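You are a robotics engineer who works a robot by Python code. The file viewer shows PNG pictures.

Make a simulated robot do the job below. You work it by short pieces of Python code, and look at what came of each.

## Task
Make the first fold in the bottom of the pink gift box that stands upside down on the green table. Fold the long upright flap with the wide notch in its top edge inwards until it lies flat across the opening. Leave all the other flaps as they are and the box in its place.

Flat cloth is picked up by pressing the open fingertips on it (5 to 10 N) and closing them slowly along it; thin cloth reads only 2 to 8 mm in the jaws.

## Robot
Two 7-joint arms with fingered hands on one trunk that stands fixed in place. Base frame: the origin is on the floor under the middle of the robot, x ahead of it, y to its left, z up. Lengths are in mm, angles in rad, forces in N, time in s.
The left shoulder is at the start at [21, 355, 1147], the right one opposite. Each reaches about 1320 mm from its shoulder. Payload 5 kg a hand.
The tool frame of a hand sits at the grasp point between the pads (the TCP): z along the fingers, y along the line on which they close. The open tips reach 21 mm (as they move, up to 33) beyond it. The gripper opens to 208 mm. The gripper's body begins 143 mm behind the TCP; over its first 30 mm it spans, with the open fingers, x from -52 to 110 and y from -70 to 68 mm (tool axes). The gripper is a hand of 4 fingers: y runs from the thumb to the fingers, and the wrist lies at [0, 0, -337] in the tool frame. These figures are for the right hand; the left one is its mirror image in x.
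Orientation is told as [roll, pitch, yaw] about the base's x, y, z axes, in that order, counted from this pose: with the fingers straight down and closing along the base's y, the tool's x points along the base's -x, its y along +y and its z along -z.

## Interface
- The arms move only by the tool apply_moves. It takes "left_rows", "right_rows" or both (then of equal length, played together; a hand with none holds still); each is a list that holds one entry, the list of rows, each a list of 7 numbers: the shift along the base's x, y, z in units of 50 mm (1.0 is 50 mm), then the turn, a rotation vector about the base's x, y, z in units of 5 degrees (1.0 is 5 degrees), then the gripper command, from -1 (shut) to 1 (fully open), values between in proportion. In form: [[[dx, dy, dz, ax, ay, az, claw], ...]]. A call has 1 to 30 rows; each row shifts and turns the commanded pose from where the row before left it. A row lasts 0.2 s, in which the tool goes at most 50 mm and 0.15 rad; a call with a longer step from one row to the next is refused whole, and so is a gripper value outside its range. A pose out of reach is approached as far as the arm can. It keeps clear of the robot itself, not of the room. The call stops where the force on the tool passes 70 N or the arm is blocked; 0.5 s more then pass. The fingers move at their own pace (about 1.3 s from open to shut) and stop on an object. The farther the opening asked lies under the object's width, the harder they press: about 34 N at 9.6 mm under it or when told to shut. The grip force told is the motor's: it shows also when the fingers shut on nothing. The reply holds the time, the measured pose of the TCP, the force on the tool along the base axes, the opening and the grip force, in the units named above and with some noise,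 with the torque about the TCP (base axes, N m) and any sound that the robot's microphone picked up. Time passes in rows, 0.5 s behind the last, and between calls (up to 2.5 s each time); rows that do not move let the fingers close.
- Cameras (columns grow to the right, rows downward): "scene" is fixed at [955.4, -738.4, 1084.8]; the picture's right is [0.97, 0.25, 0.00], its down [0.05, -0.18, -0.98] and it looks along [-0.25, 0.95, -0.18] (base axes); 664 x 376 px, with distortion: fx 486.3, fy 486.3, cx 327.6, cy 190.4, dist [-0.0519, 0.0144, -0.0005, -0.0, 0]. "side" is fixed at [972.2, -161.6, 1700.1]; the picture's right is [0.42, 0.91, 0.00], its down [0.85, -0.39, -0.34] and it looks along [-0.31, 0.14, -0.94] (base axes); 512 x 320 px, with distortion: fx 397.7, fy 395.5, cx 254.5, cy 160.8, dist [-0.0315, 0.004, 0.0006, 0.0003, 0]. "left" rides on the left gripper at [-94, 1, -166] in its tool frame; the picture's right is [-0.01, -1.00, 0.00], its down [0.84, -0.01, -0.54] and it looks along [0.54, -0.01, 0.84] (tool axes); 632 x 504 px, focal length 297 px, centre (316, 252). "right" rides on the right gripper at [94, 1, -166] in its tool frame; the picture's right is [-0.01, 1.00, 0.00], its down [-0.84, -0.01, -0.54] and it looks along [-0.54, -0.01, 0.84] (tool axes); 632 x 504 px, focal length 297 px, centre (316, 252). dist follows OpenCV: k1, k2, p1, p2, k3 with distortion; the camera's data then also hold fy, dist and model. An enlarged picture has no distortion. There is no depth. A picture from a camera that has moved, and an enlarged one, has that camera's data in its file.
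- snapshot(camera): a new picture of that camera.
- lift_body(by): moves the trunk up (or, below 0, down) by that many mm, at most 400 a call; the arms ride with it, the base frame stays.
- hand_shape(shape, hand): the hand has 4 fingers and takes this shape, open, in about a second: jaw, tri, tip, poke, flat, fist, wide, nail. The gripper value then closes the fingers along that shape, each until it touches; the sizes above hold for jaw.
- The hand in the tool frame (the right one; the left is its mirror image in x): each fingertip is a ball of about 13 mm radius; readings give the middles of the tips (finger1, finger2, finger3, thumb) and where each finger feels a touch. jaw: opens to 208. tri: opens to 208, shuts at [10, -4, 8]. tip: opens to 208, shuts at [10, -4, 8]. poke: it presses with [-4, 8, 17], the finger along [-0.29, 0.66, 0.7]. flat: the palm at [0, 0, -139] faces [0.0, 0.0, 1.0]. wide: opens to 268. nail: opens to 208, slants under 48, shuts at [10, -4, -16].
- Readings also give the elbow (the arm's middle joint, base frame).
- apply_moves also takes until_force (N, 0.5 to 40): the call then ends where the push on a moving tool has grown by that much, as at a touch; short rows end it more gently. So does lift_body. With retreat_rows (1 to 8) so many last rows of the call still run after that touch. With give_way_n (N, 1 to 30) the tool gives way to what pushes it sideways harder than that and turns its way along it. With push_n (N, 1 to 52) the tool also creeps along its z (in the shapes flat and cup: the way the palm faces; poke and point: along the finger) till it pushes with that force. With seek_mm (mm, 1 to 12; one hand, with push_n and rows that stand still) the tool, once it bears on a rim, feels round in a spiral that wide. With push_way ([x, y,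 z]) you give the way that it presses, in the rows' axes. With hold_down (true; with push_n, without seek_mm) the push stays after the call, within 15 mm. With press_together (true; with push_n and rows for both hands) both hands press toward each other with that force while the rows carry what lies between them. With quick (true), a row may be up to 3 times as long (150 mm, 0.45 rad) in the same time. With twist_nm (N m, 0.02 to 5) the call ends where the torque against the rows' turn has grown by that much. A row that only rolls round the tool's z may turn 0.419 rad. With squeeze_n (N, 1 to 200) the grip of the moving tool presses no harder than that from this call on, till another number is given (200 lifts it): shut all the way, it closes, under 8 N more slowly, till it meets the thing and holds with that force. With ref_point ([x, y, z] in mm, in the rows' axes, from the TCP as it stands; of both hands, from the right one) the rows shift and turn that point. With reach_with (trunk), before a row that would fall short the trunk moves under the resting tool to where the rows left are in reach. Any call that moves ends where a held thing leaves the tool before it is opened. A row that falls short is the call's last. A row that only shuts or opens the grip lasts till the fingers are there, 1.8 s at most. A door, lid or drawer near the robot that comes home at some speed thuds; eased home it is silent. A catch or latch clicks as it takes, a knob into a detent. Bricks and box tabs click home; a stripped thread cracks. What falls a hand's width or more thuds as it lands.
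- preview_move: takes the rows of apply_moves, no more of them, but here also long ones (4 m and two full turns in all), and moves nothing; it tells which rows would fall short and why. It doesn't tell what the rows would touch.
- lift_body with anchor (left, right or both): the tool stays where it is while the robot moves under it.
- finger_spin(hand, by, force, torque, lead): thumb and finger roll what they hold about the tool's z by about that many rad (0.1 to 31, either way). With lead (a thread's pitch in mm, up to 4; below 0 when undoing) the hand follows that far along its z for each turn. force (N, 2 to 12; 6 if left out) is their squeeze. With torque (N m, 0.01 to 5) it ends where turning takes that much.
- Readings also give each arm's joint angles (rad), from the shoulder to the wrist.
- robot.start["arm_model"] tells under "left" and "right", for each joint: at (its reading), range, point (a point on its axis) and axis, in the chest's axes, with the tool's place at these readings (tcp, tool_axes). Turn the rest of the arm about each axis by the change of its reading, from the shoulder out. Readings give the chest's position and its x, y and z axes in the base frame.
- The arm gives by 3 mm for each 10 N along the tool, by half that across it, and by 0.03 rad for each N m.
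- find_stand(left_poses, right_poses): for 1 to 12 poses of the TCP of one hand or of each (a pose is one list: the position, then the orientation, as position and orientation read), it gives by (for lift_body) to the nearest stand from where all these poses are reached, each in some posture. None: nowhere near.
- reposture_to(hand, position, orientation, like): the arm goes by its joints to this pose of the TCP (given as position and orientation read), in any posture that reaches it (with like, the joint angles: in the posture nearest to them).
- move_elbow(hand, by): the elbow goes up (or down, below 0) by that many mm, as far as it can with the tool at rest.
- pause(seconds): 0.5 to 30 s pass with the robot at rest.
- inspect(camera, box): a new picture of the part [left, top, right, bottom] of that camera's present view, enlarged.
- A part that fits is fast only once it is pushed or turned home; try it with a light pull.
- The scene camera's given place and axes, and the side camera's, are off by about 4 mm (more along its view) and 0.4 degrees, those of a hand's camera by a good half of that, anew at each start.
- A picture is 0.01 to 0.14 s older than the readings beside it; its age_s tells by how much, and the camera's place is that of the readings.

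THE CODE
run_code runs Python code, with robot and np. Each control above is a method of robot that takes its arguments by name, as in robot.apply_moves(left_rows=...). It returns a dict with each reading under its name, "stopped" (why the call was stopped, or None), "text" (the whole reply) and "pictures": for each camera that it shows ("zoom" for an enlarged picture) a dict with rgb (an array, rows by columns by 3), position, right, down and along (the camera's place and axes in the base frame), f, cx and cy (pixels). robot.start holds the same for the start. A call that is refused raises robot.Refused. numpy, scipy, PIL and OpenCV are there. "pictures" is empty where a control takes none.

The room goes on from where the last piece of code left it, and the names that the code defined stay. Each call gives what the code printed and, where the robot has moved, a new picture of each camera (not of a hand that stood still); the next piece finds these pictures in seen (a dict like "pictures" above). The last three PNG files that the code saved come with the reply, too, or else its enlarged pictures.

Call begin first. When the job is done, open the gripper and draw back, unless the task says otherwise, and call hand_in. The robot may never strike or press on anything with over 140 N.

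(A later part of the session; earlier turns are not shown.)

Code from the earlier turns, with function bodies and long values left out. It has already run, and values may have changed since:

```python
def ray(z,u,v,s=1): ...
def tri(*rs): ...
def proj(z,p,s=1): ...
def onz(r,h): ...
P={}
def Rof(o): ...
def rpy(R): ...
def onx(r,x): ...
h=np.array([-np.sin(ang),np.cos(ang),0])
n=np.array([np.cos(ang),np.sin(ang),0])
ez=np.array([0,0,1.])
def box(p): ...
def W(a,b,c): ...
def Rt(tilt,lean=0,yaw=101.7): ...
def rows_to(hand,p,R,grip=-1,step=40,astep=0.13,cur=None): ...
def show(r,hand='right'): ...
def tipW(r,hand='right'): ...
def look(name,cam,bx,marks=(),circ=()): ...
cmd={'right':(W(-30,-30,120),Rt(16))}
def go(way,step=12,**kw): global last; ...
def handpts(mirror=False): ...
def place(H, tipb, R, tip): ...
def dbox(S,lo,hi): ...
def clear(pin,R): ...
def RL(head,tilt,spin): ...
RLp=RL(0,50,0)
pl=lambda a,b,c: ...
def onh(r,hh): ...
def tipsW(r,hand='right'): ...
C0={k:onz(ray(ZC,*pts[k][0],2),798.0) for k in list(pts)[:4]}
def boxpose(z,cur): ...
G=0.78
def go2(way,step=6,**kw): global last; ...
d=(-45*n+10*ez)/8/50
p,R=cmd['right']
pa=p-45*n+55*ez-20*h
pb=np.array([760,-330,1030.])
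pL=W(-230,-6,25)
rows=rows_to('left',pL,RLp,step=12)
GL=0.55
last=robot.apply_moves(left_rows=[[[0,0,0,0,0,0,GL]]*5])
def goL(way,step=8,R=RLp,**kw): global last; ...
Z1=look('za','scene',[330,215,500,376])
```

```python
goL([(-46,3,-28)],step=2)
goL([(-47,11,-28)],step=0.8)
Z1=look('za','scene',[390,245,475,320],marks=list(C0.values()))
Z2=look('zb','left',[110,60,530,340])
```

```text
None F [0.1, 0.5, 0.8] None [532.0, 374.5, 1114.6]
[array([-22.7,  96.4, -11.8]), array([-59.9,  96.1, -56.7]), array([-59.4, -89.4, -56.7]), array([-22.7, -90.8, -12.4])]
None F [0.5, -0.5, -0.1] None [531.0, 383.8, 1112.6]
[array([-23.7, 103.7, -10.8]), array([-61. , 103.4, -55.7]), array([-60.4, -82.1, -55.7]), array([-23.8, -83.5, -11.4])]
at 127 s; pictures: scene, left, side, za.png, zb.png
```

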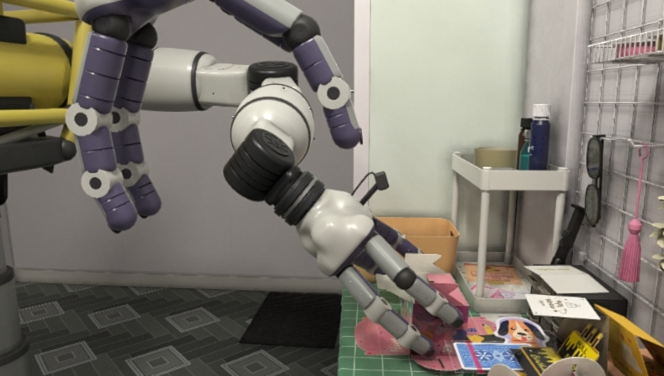

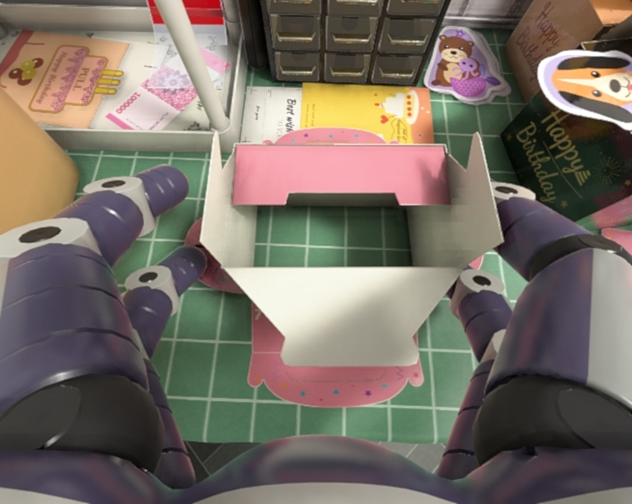

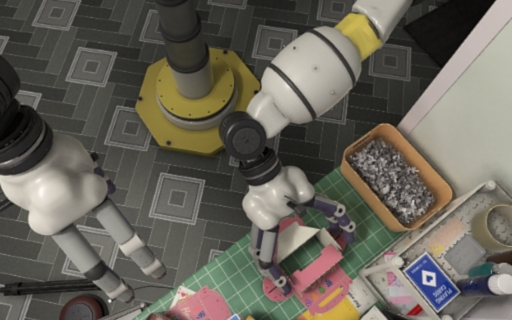

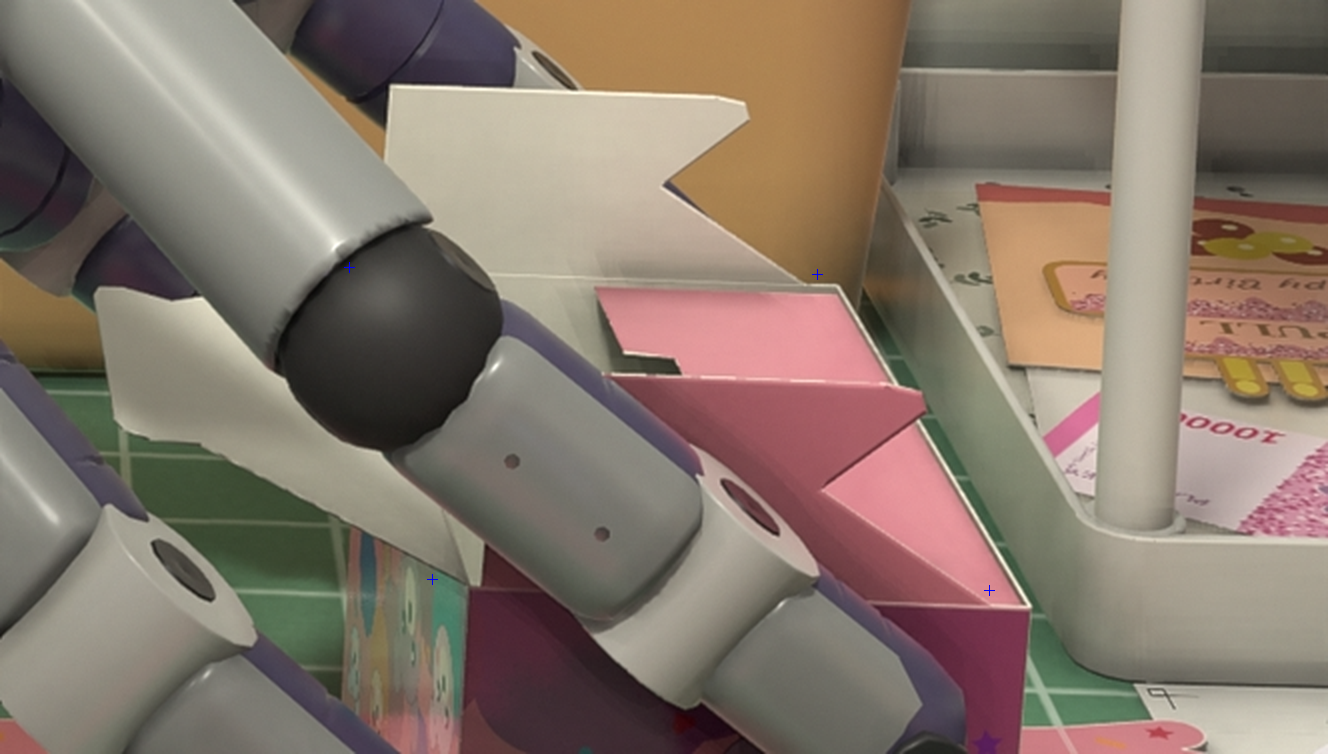

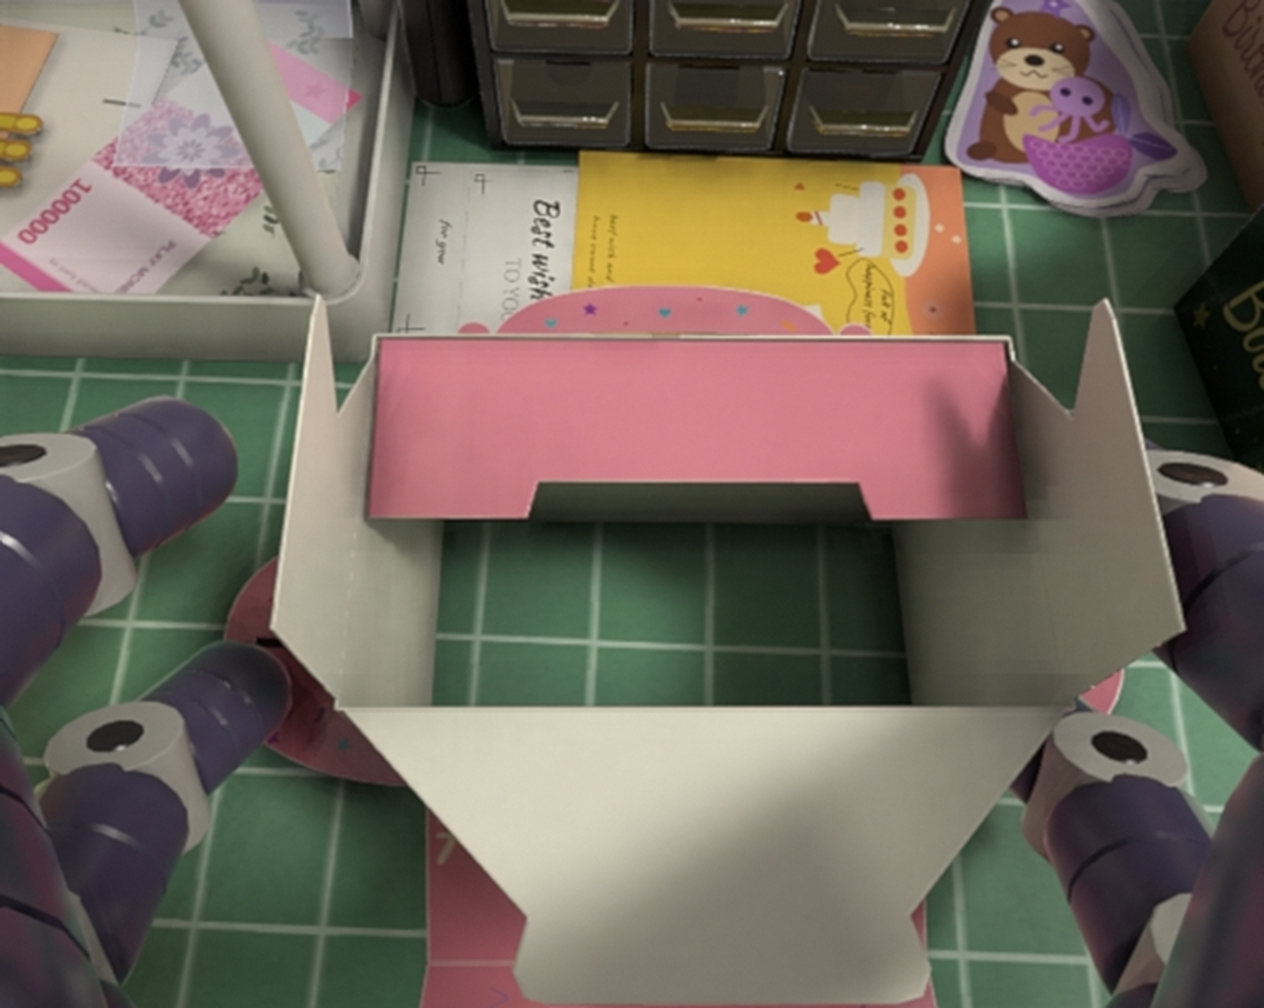

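```python
goL([(-49.5,16,-28)],step=0.7)
goL([(-49.5,3,-27)],step=2)
goL([(-85,3,-5),(-130,3,10)],step=5)
goL([(-250,3,50)],step=12)
Z1=look('za','scene',[390,245,475,320],marks=list(C0.values()))
Z2=look('zb','side',[270,210,355,295])
```

```text
None F [0.0, 0.2, 0.0] None [528.2, 389.6, 1116.2]
[array([-24.4, 109.8, -10.1]), array([-61.6, 109.5, -55. ]), array([-61.1, -76. , -55. ]), array([-24.4, -77.4, -10.7])]
None F [-0.4, 0.2, 0.2] None [530.4, 376.9, 1111.7]
[array([-24.8,  95. , -10.4]), array([-62.1,  94.7, -55.3]), array([-61.5, -90.8, -55.3]), array([-24.9, -92.2, -11. ])]
None F [0.3, 0.5, 0.1] None [529.1, 381.7, 1137.1]
[array([-105.1,   95.7,   26.2]), array([-142.3,   95.4,  -18.7]), array([-142.1,  -90.1,  -18.5]), array([-105.4,  -91.5,   25.8])]
None F [0.4, 0.7, 0.1] None [532.3, 353.0, 1180.5]
[array([-226.1,   95.9,   66.3]), array([-263.3,   95.7,   21.4]), array([-262.8,  -89.8,   21.4]), array([-226.1,  -91.3,   65.7])]
at 137 s; pictures: scene, left, side, za.png, zb.png
```

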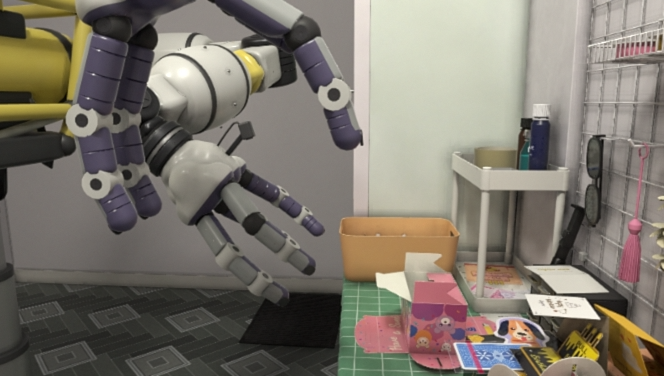

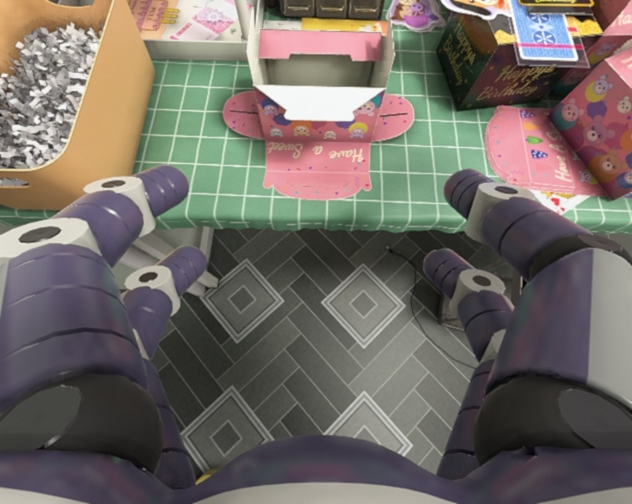

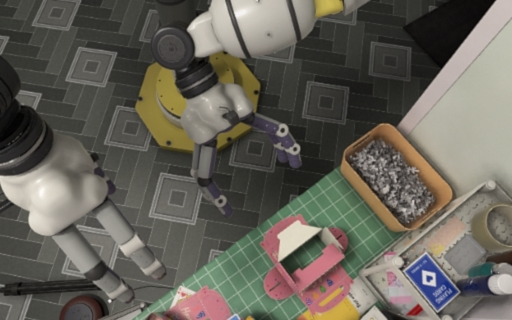

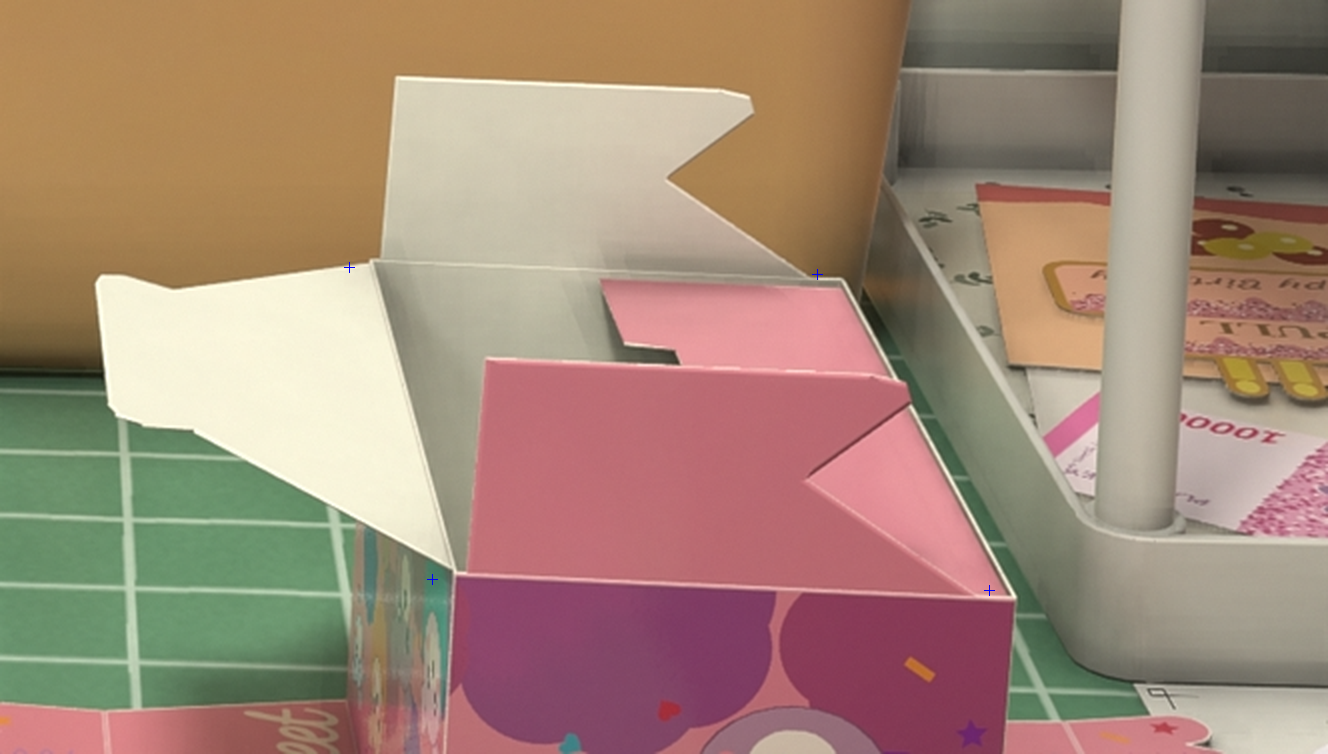

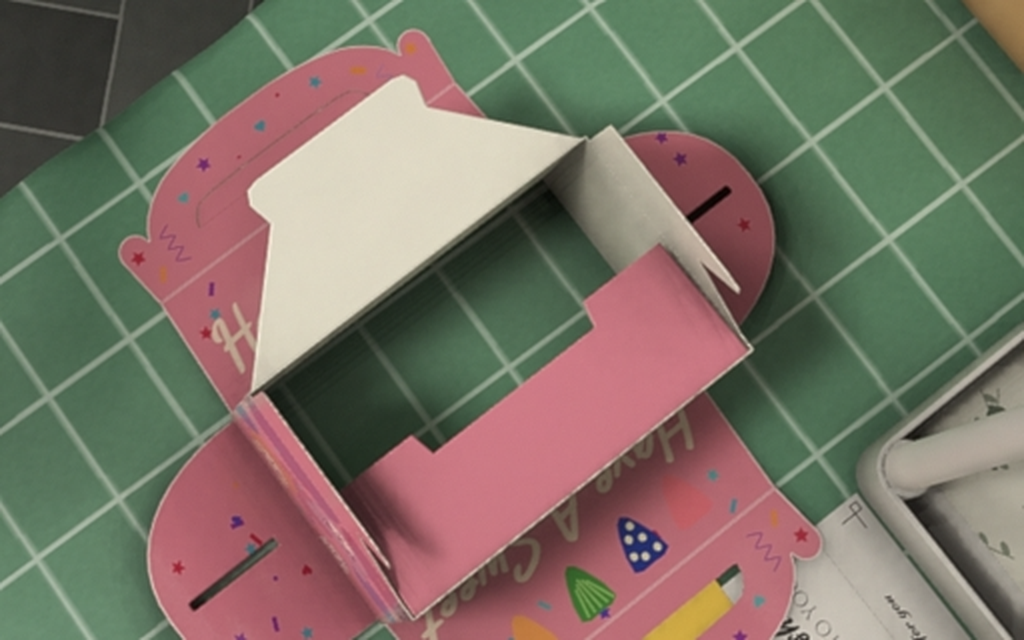

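```python
goL([(-130,1,10)],step=12)
goL([(-85,1,-5),(-46,1,-27)],step=4,until_force=3)
GL=2*138/208-1
last=robot.apply_moves(left_rows=[[[0,0,0,0,0,0,GL]]*3],squeeze_n=2);print(last['left_finger_gap'],last['left_finger_force'],[box(t) for t in tipsW(last,'left')])
Z1=look('za','scene',[390,245,475,320],marks=list(C0.values()))
Z2=look('zb','side',[260,195,365,300])
```

```text
None F [-0.2, -0.4, 0.0] None [530.4, 373.5, 1158.6]
[array([-105.5,   93.5,   26.7]), array([-142.8,   93.2,  -18. ]), array([-141.8,  -92.3,  -18.3]), array([-105. ,  -93.7,   25.9])]
None F [1.1, 0.7, -0.1] None [532.3, 368.9, 1131.2]
[array([-19.9,  95.2,  -9.8]), array([-57.3,  94.9, -54.6]), array([-56. , -90.6, -55.1]), array([-19.2, -92. , -10.9])]
136.3 0.0 [array([-19.7,  83.3, -10.1]), array([-56.8,  83.1, -54.5]), array([-57.3, -78.7, -54.5]), array([-19.8, -79.1, -10.2])]
at 147 s; pictures: scene, left, side, za.png, zb.png
```

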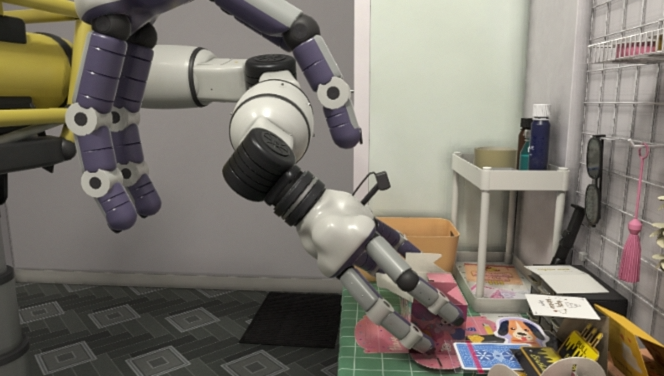

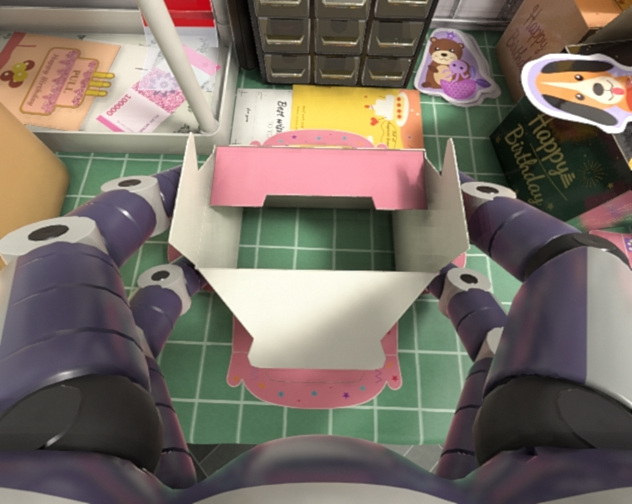

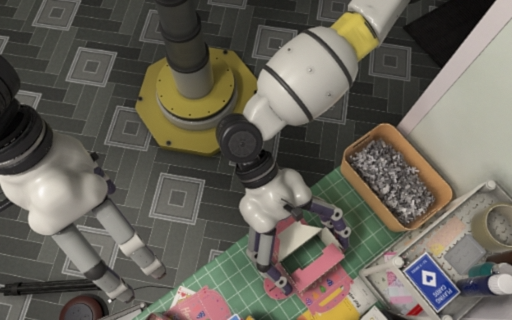

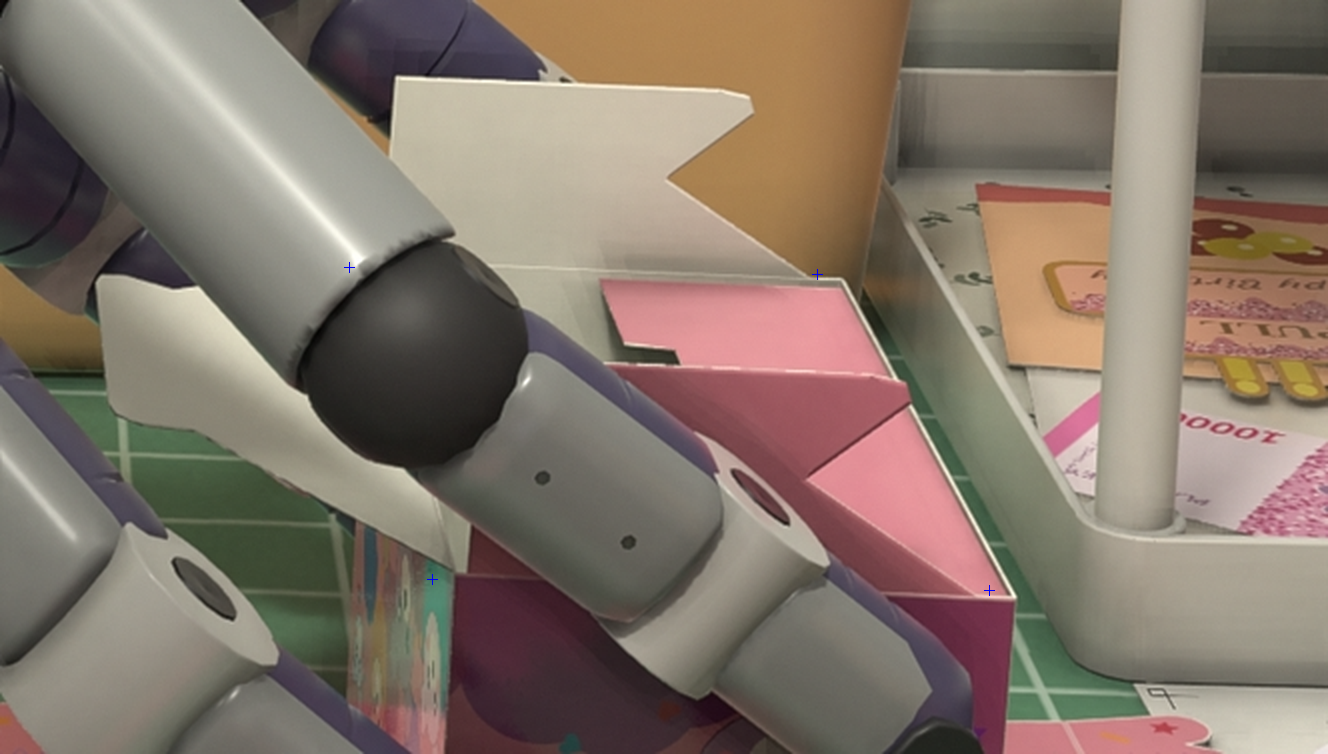

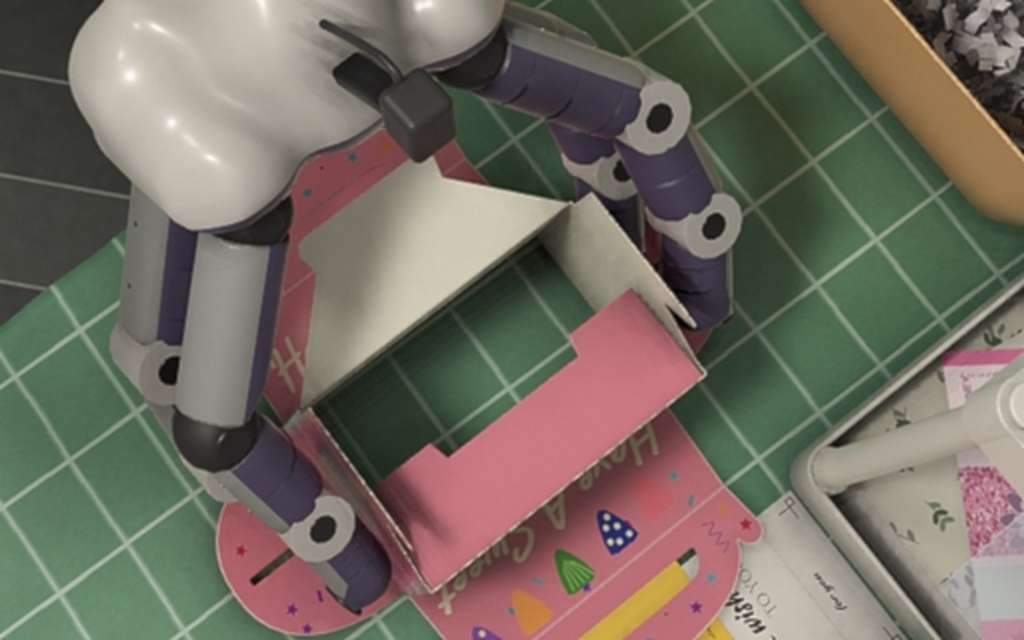

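```python
GL=2*124/208-1
last=robot.apply_moves(left_rows=[[[0,0,0,0,0,0,GL]]*6],squeeze_n=2);print(last['left_finger_gap'],last['left_finger_force'],last.get('left_touch'),last['left_contact_force'],[box(t) for t in tipsW(last,'left')])
Z1=look('zb','scene',[390,245,475,320],marks=list(C0.values()))
ref=W(1,1,-79)-np.array(last['left_position'])
rv=-h*2.0/5/6; d=(-0.7*ez-1.0*n)/50/6
last=robot.apply_moves(left_rows=[[list(map(float,np.r_[d,rv,GL]))]*6+[[0,0,0,0,0,0,GL]]*2],ref_point=list(map(float,ref)),until_force=3)
print(last['stopped'],last['left_finger_gap'],last['left_finger_force'],last.get('left_touch'),last['left_contact_force'],[box(t) for t in tipsW(last,'left')])
Z1=look('za','scene',[390,245,475,320],marks=list(C0.values()))
```

```text
128.0 2.1 [[-29.0, 64.3, 7.7], [29.9, 64.8, 8.4], [29.6, -65.1, 7.9], None] [0.3, -0.4, 0.6] [array([-19.6,  78.1,  -9.8]), array([-57.5,  78.8, -54.2]), array([-56.7, -74.4, -54.8]), array([-19.7, -76.6,  -9.8])]
None 127.9 1.8 [[-28.5, 64.0, 8.2], [30.3, 64.5, 8.1], [29.3, -64.9, 7.9], None] [-0.2, 1.0, 1.4] [array([-23.8,  77.8,  -9.3]), array([-60.4,  78.5, -54.8]), array([-60.3, -74.7, -54.9]), array([-24.7, -76.9,  -8.8])]
at 150 s; pictures: scene, left, side, zb.png, za.png
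```

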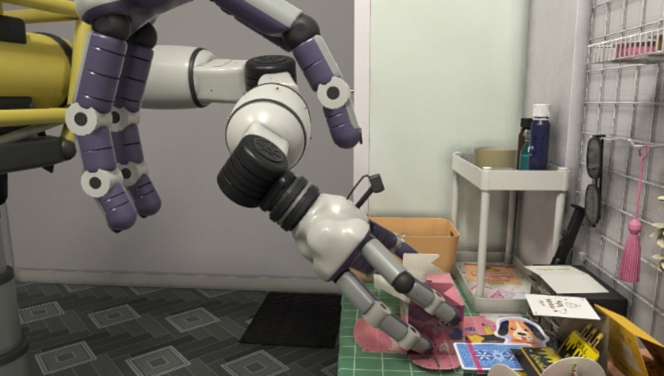

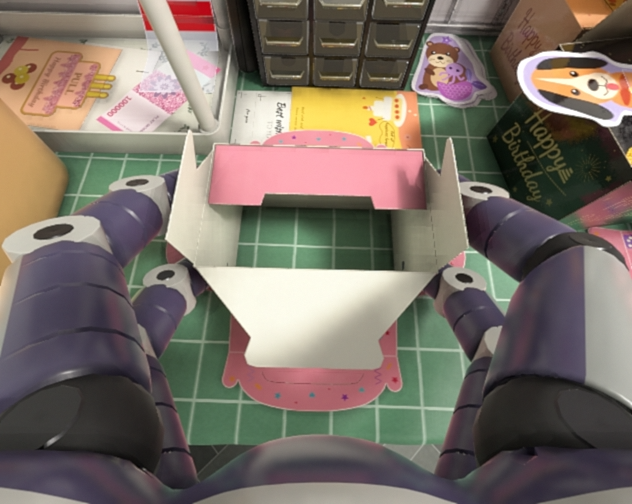

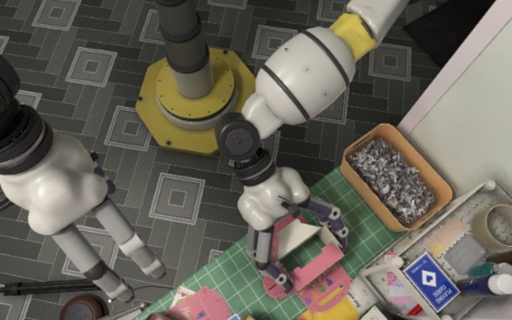

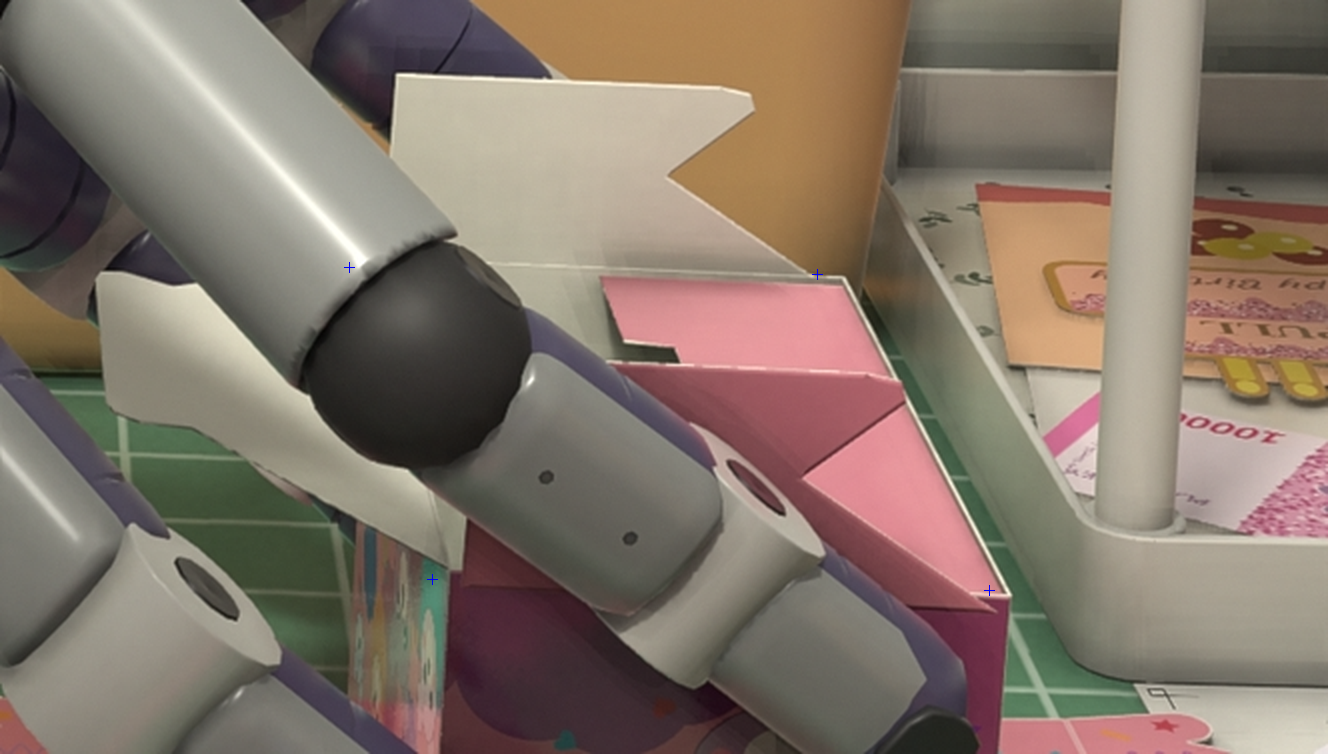

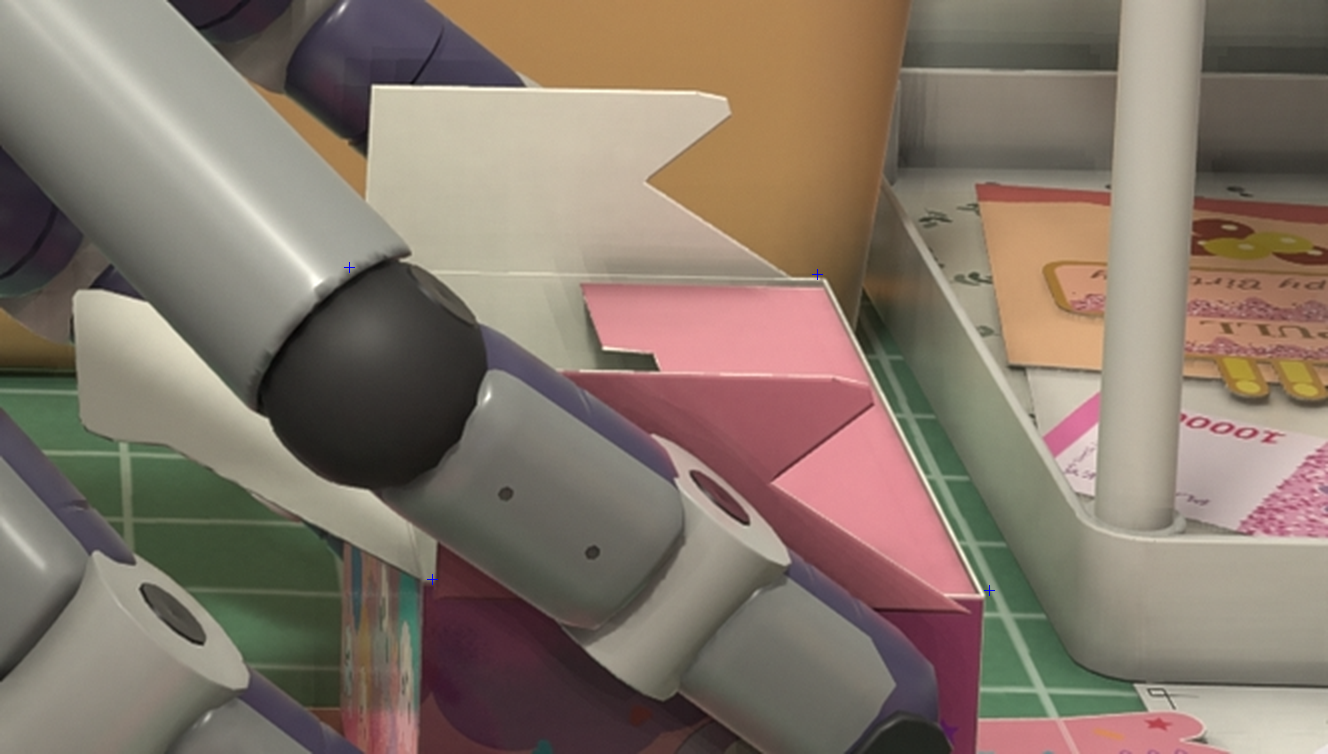

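```python
GL=0.6
last=robot.apply_moves(left_rows=[[[0,0,0,0,0,0,GL]]*4]);print(last['left_finger_gap'])
cmd['left']=(np.array(last['left_position']),Rof(last['left_orientation']))
goL([(-88,1,-5),(-130,1,10)],step=5)
goL([(-250,3,50)],step=12)
Z1=look('za','scene',[390,245,475,320],marks=list(C0.values()))
Z2=look('zb','side',[270,210,355,295])
Z3=look('zc','scene',[345,290,485,376])
```

```text
163.7
None F [-0.2, 0.4, 0.3] None [529.6, 371.0, 1157.0]
[array([-105.2,   96.1,   28.1]), array([-142.8,   96.8,  -16.8]), array([-143.6,  -93.3,  -16.5]), array([-105.9,  -94.6,   28.8])]
None F [-0.9, -0.5, 0.0] None [529.6, 359.0, 1172.9]
[array([-225.4,   98.2,   67.1]), array([-262.8,   99.7,   23.3]), array([-263.9,  -91.2,   22.6]), array([-226.2,  -92.5,   68. ])]
at 159 s; pictures: scene, left, side, za.png, zb.png, zc.png
```

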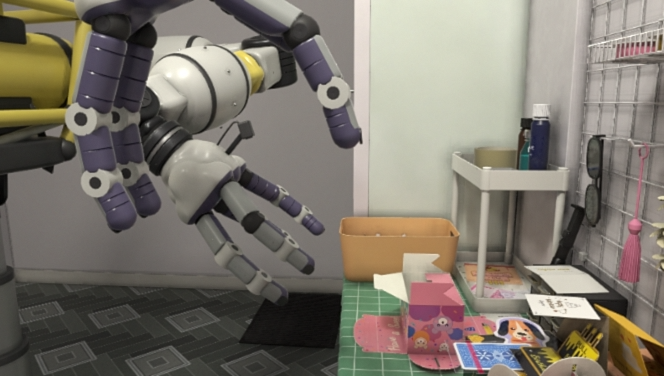

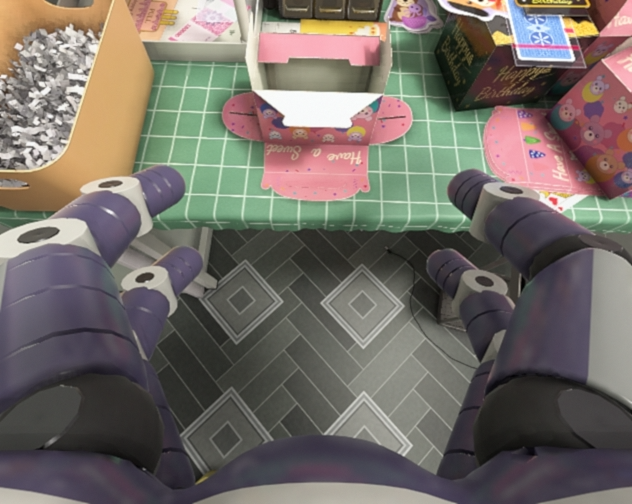

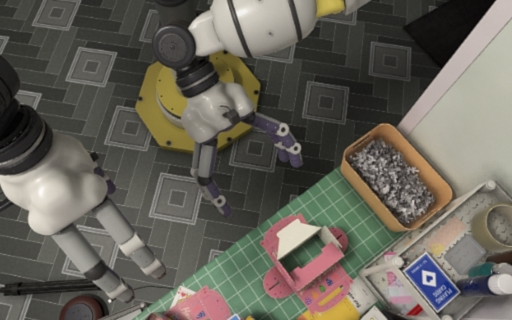

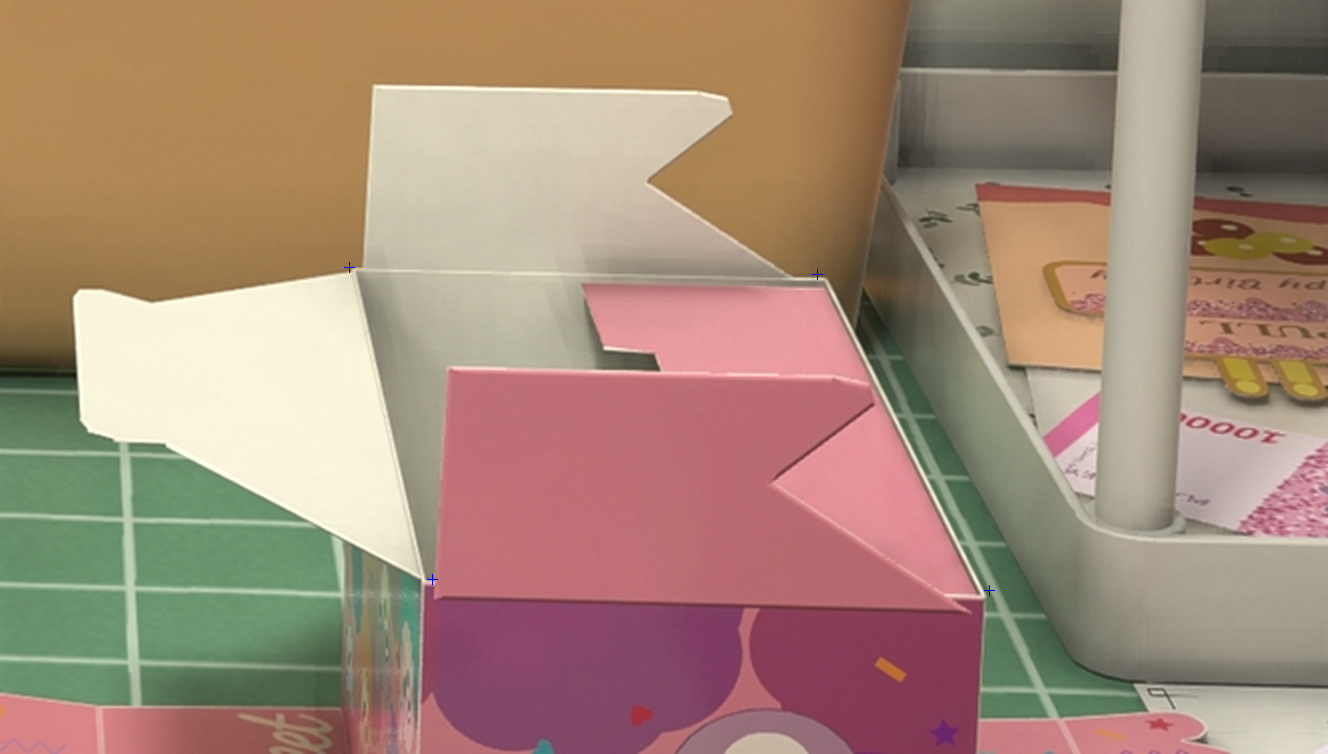

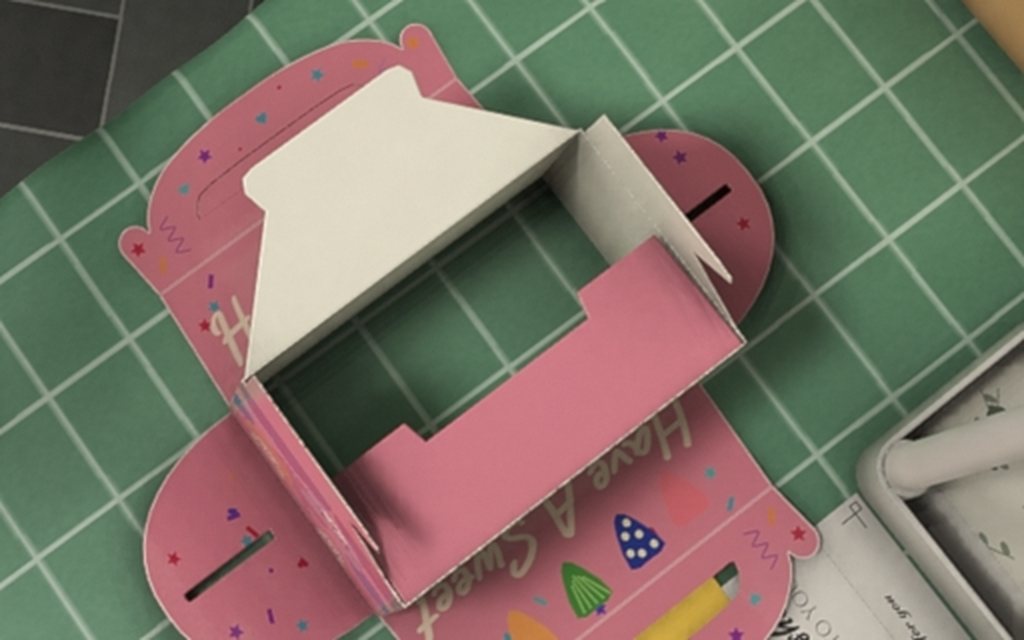

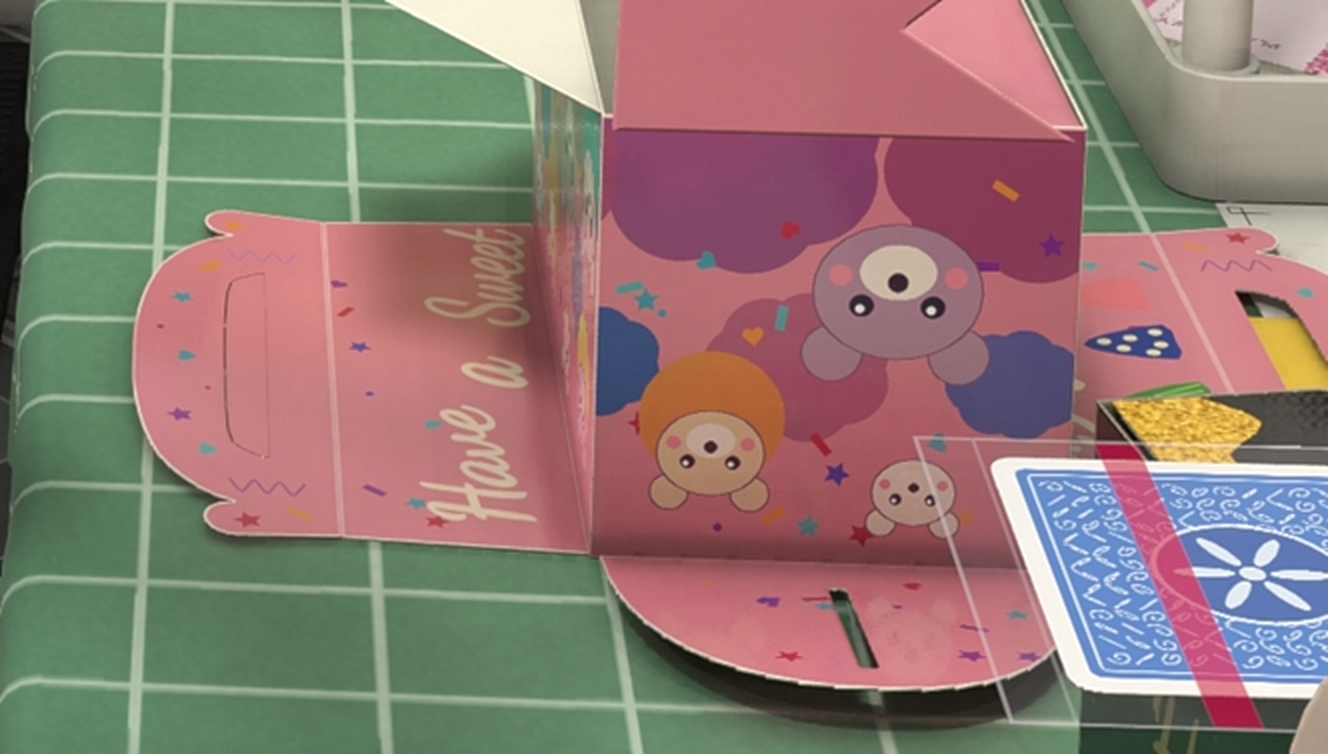

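```python
rowsL=rows_to('left',np.array([650,120,920.]),RL(0,35,0),grip=1.0,step=20)
last=robot.apply_moves(left_rows=[rowsL],squeeze_n=200);print(last['stopped'],last['left_position'],last['left_finger_gap'])
last=robot.apply_moves(right_rows=[[[-0.25,0,0,0,0,0,1.0]]*5]);print(last['stopped'],last['right_position'],last['right_finger_gap'])
last=robot.pause(seconds=15)
Z1=look('za','scene',[390,245,475,320])
Z2=look('zb','side',[270,210,355,295])
pts2={'rim near-left(-x,+y)':((355,269),(579,131)),'rim -x,-y':((424,583),(245,380)),'rim +x,-y':((983,596),(404,607)),'rim +x,+y':((826,279),(745,342)),
'ear +y':((584,284),(655,237)),'side+y top -x':((374,86),(604,116)),'side-y top -x':((448,367),(257,375)),'tongue +y':((75,293),(400,67)),'tongue -y':((84,426),(244,181))}
for k,(a,b) in pts2.items():
    p,e=tri(ray(Z1,*a,2),ray(Z2,*b,2));print(k,box(p),'shift from start',(box(p)-box(P[k])) if k in P else '')
```

```text
None [651.2, 120.1, 919.0] 206.0
None [699.8, -330.5, 1029.3] 207.6
rim near-left(-x,+y) [-77.2  62.1   0.2] shift from start [ 0.8 -1.5  0.2]
rim -x,-y [-79.6 -65.   -0.8] shift from start [-1.1 -1.1 -0.2]
rim +x,-y [ -1.  -67.2   0.1] shift from start [-1.3 -2.4  0.1]
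rim +x,+y [ 1.3 61.3  0.4] shift from start [ 1.5 -3.4  0.3]
ear +y [-38.9  60.3  -1. ] shift from start 
side+y top -x [-74.7  62.9  32.4] shift from start [ 0.9 -1.2  0. ]
side-y top -x [-77.1 -64.8  31.9] shift from start [-1.3 -0.6  0. ]
tongue +y [-125.3   29.1    7.1] shift from start [ 0.1 -0.1 -0.5]
tongue -y [-126.3  -30.6    8.1] shift from start [-1.1  0.3 -0.3]
at 178 s; pictures: scene, right, left, side, za.png, zb.png
```

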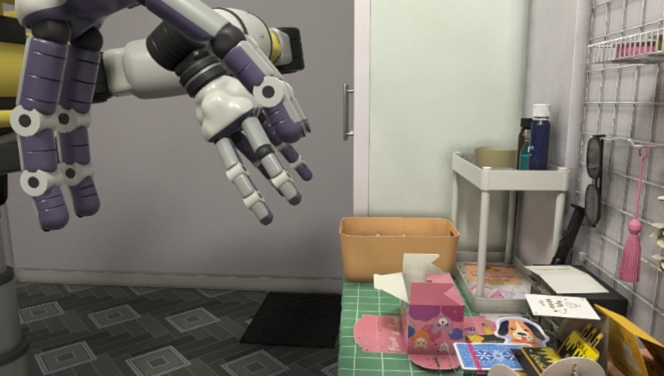

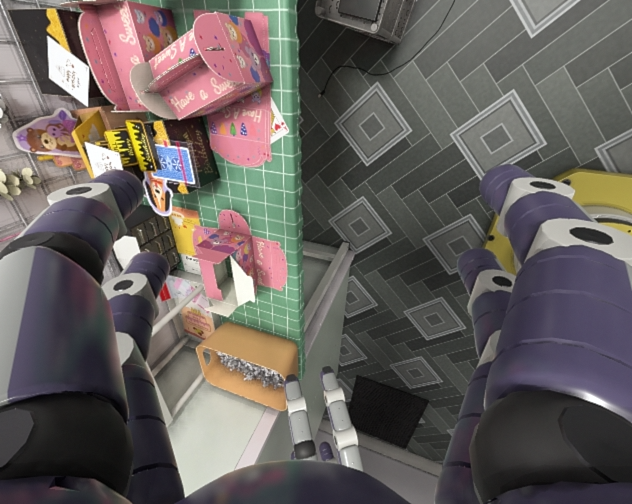

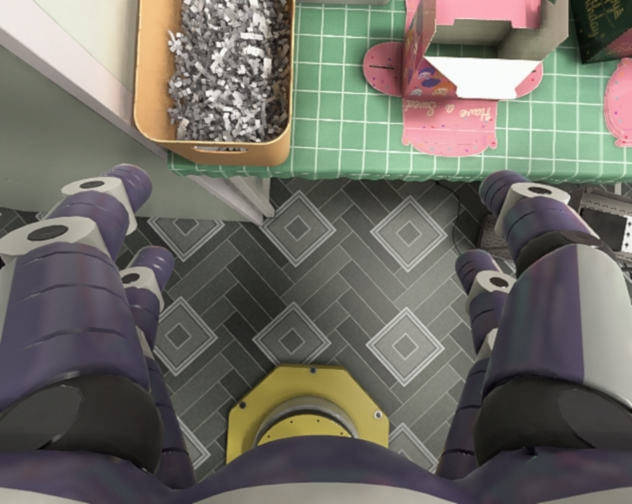

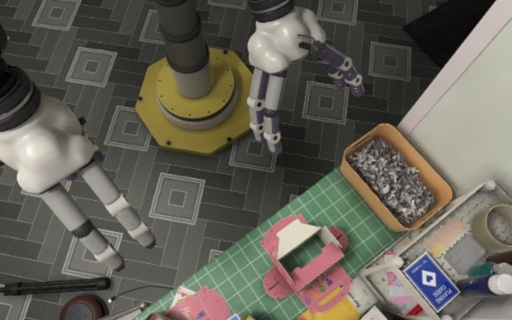

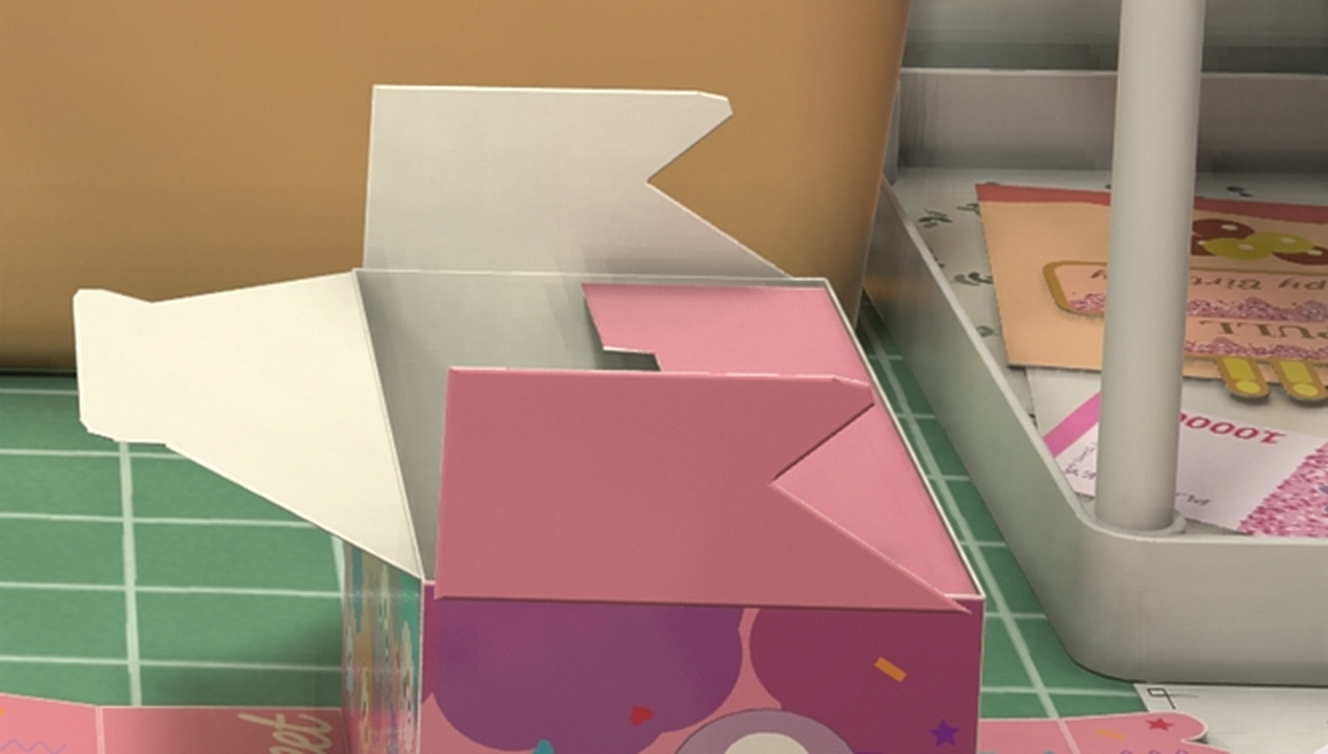

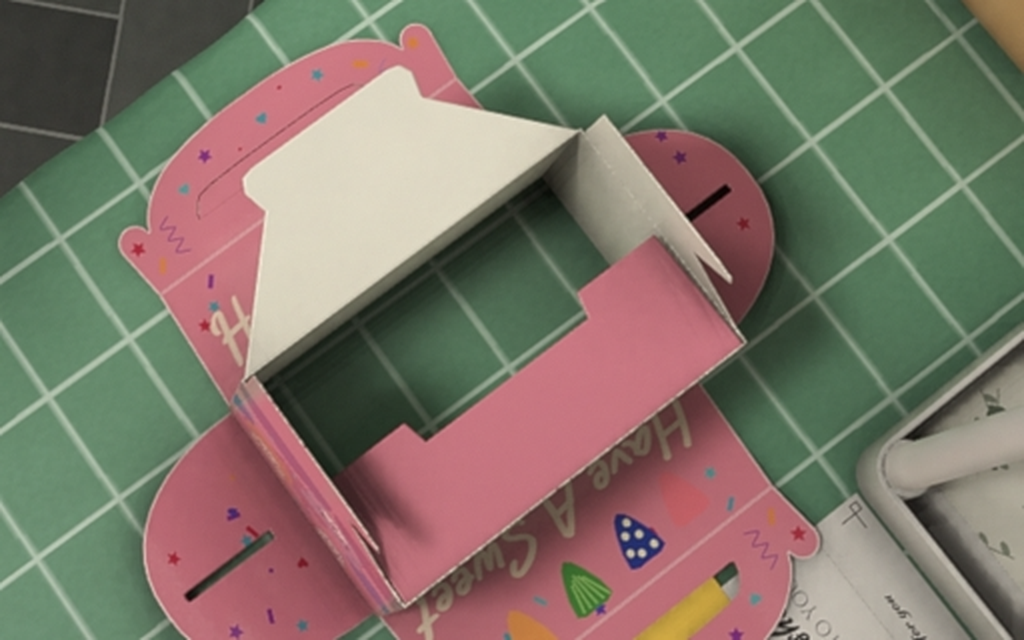

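Request:
hand_in()

```text
Handed in.
```

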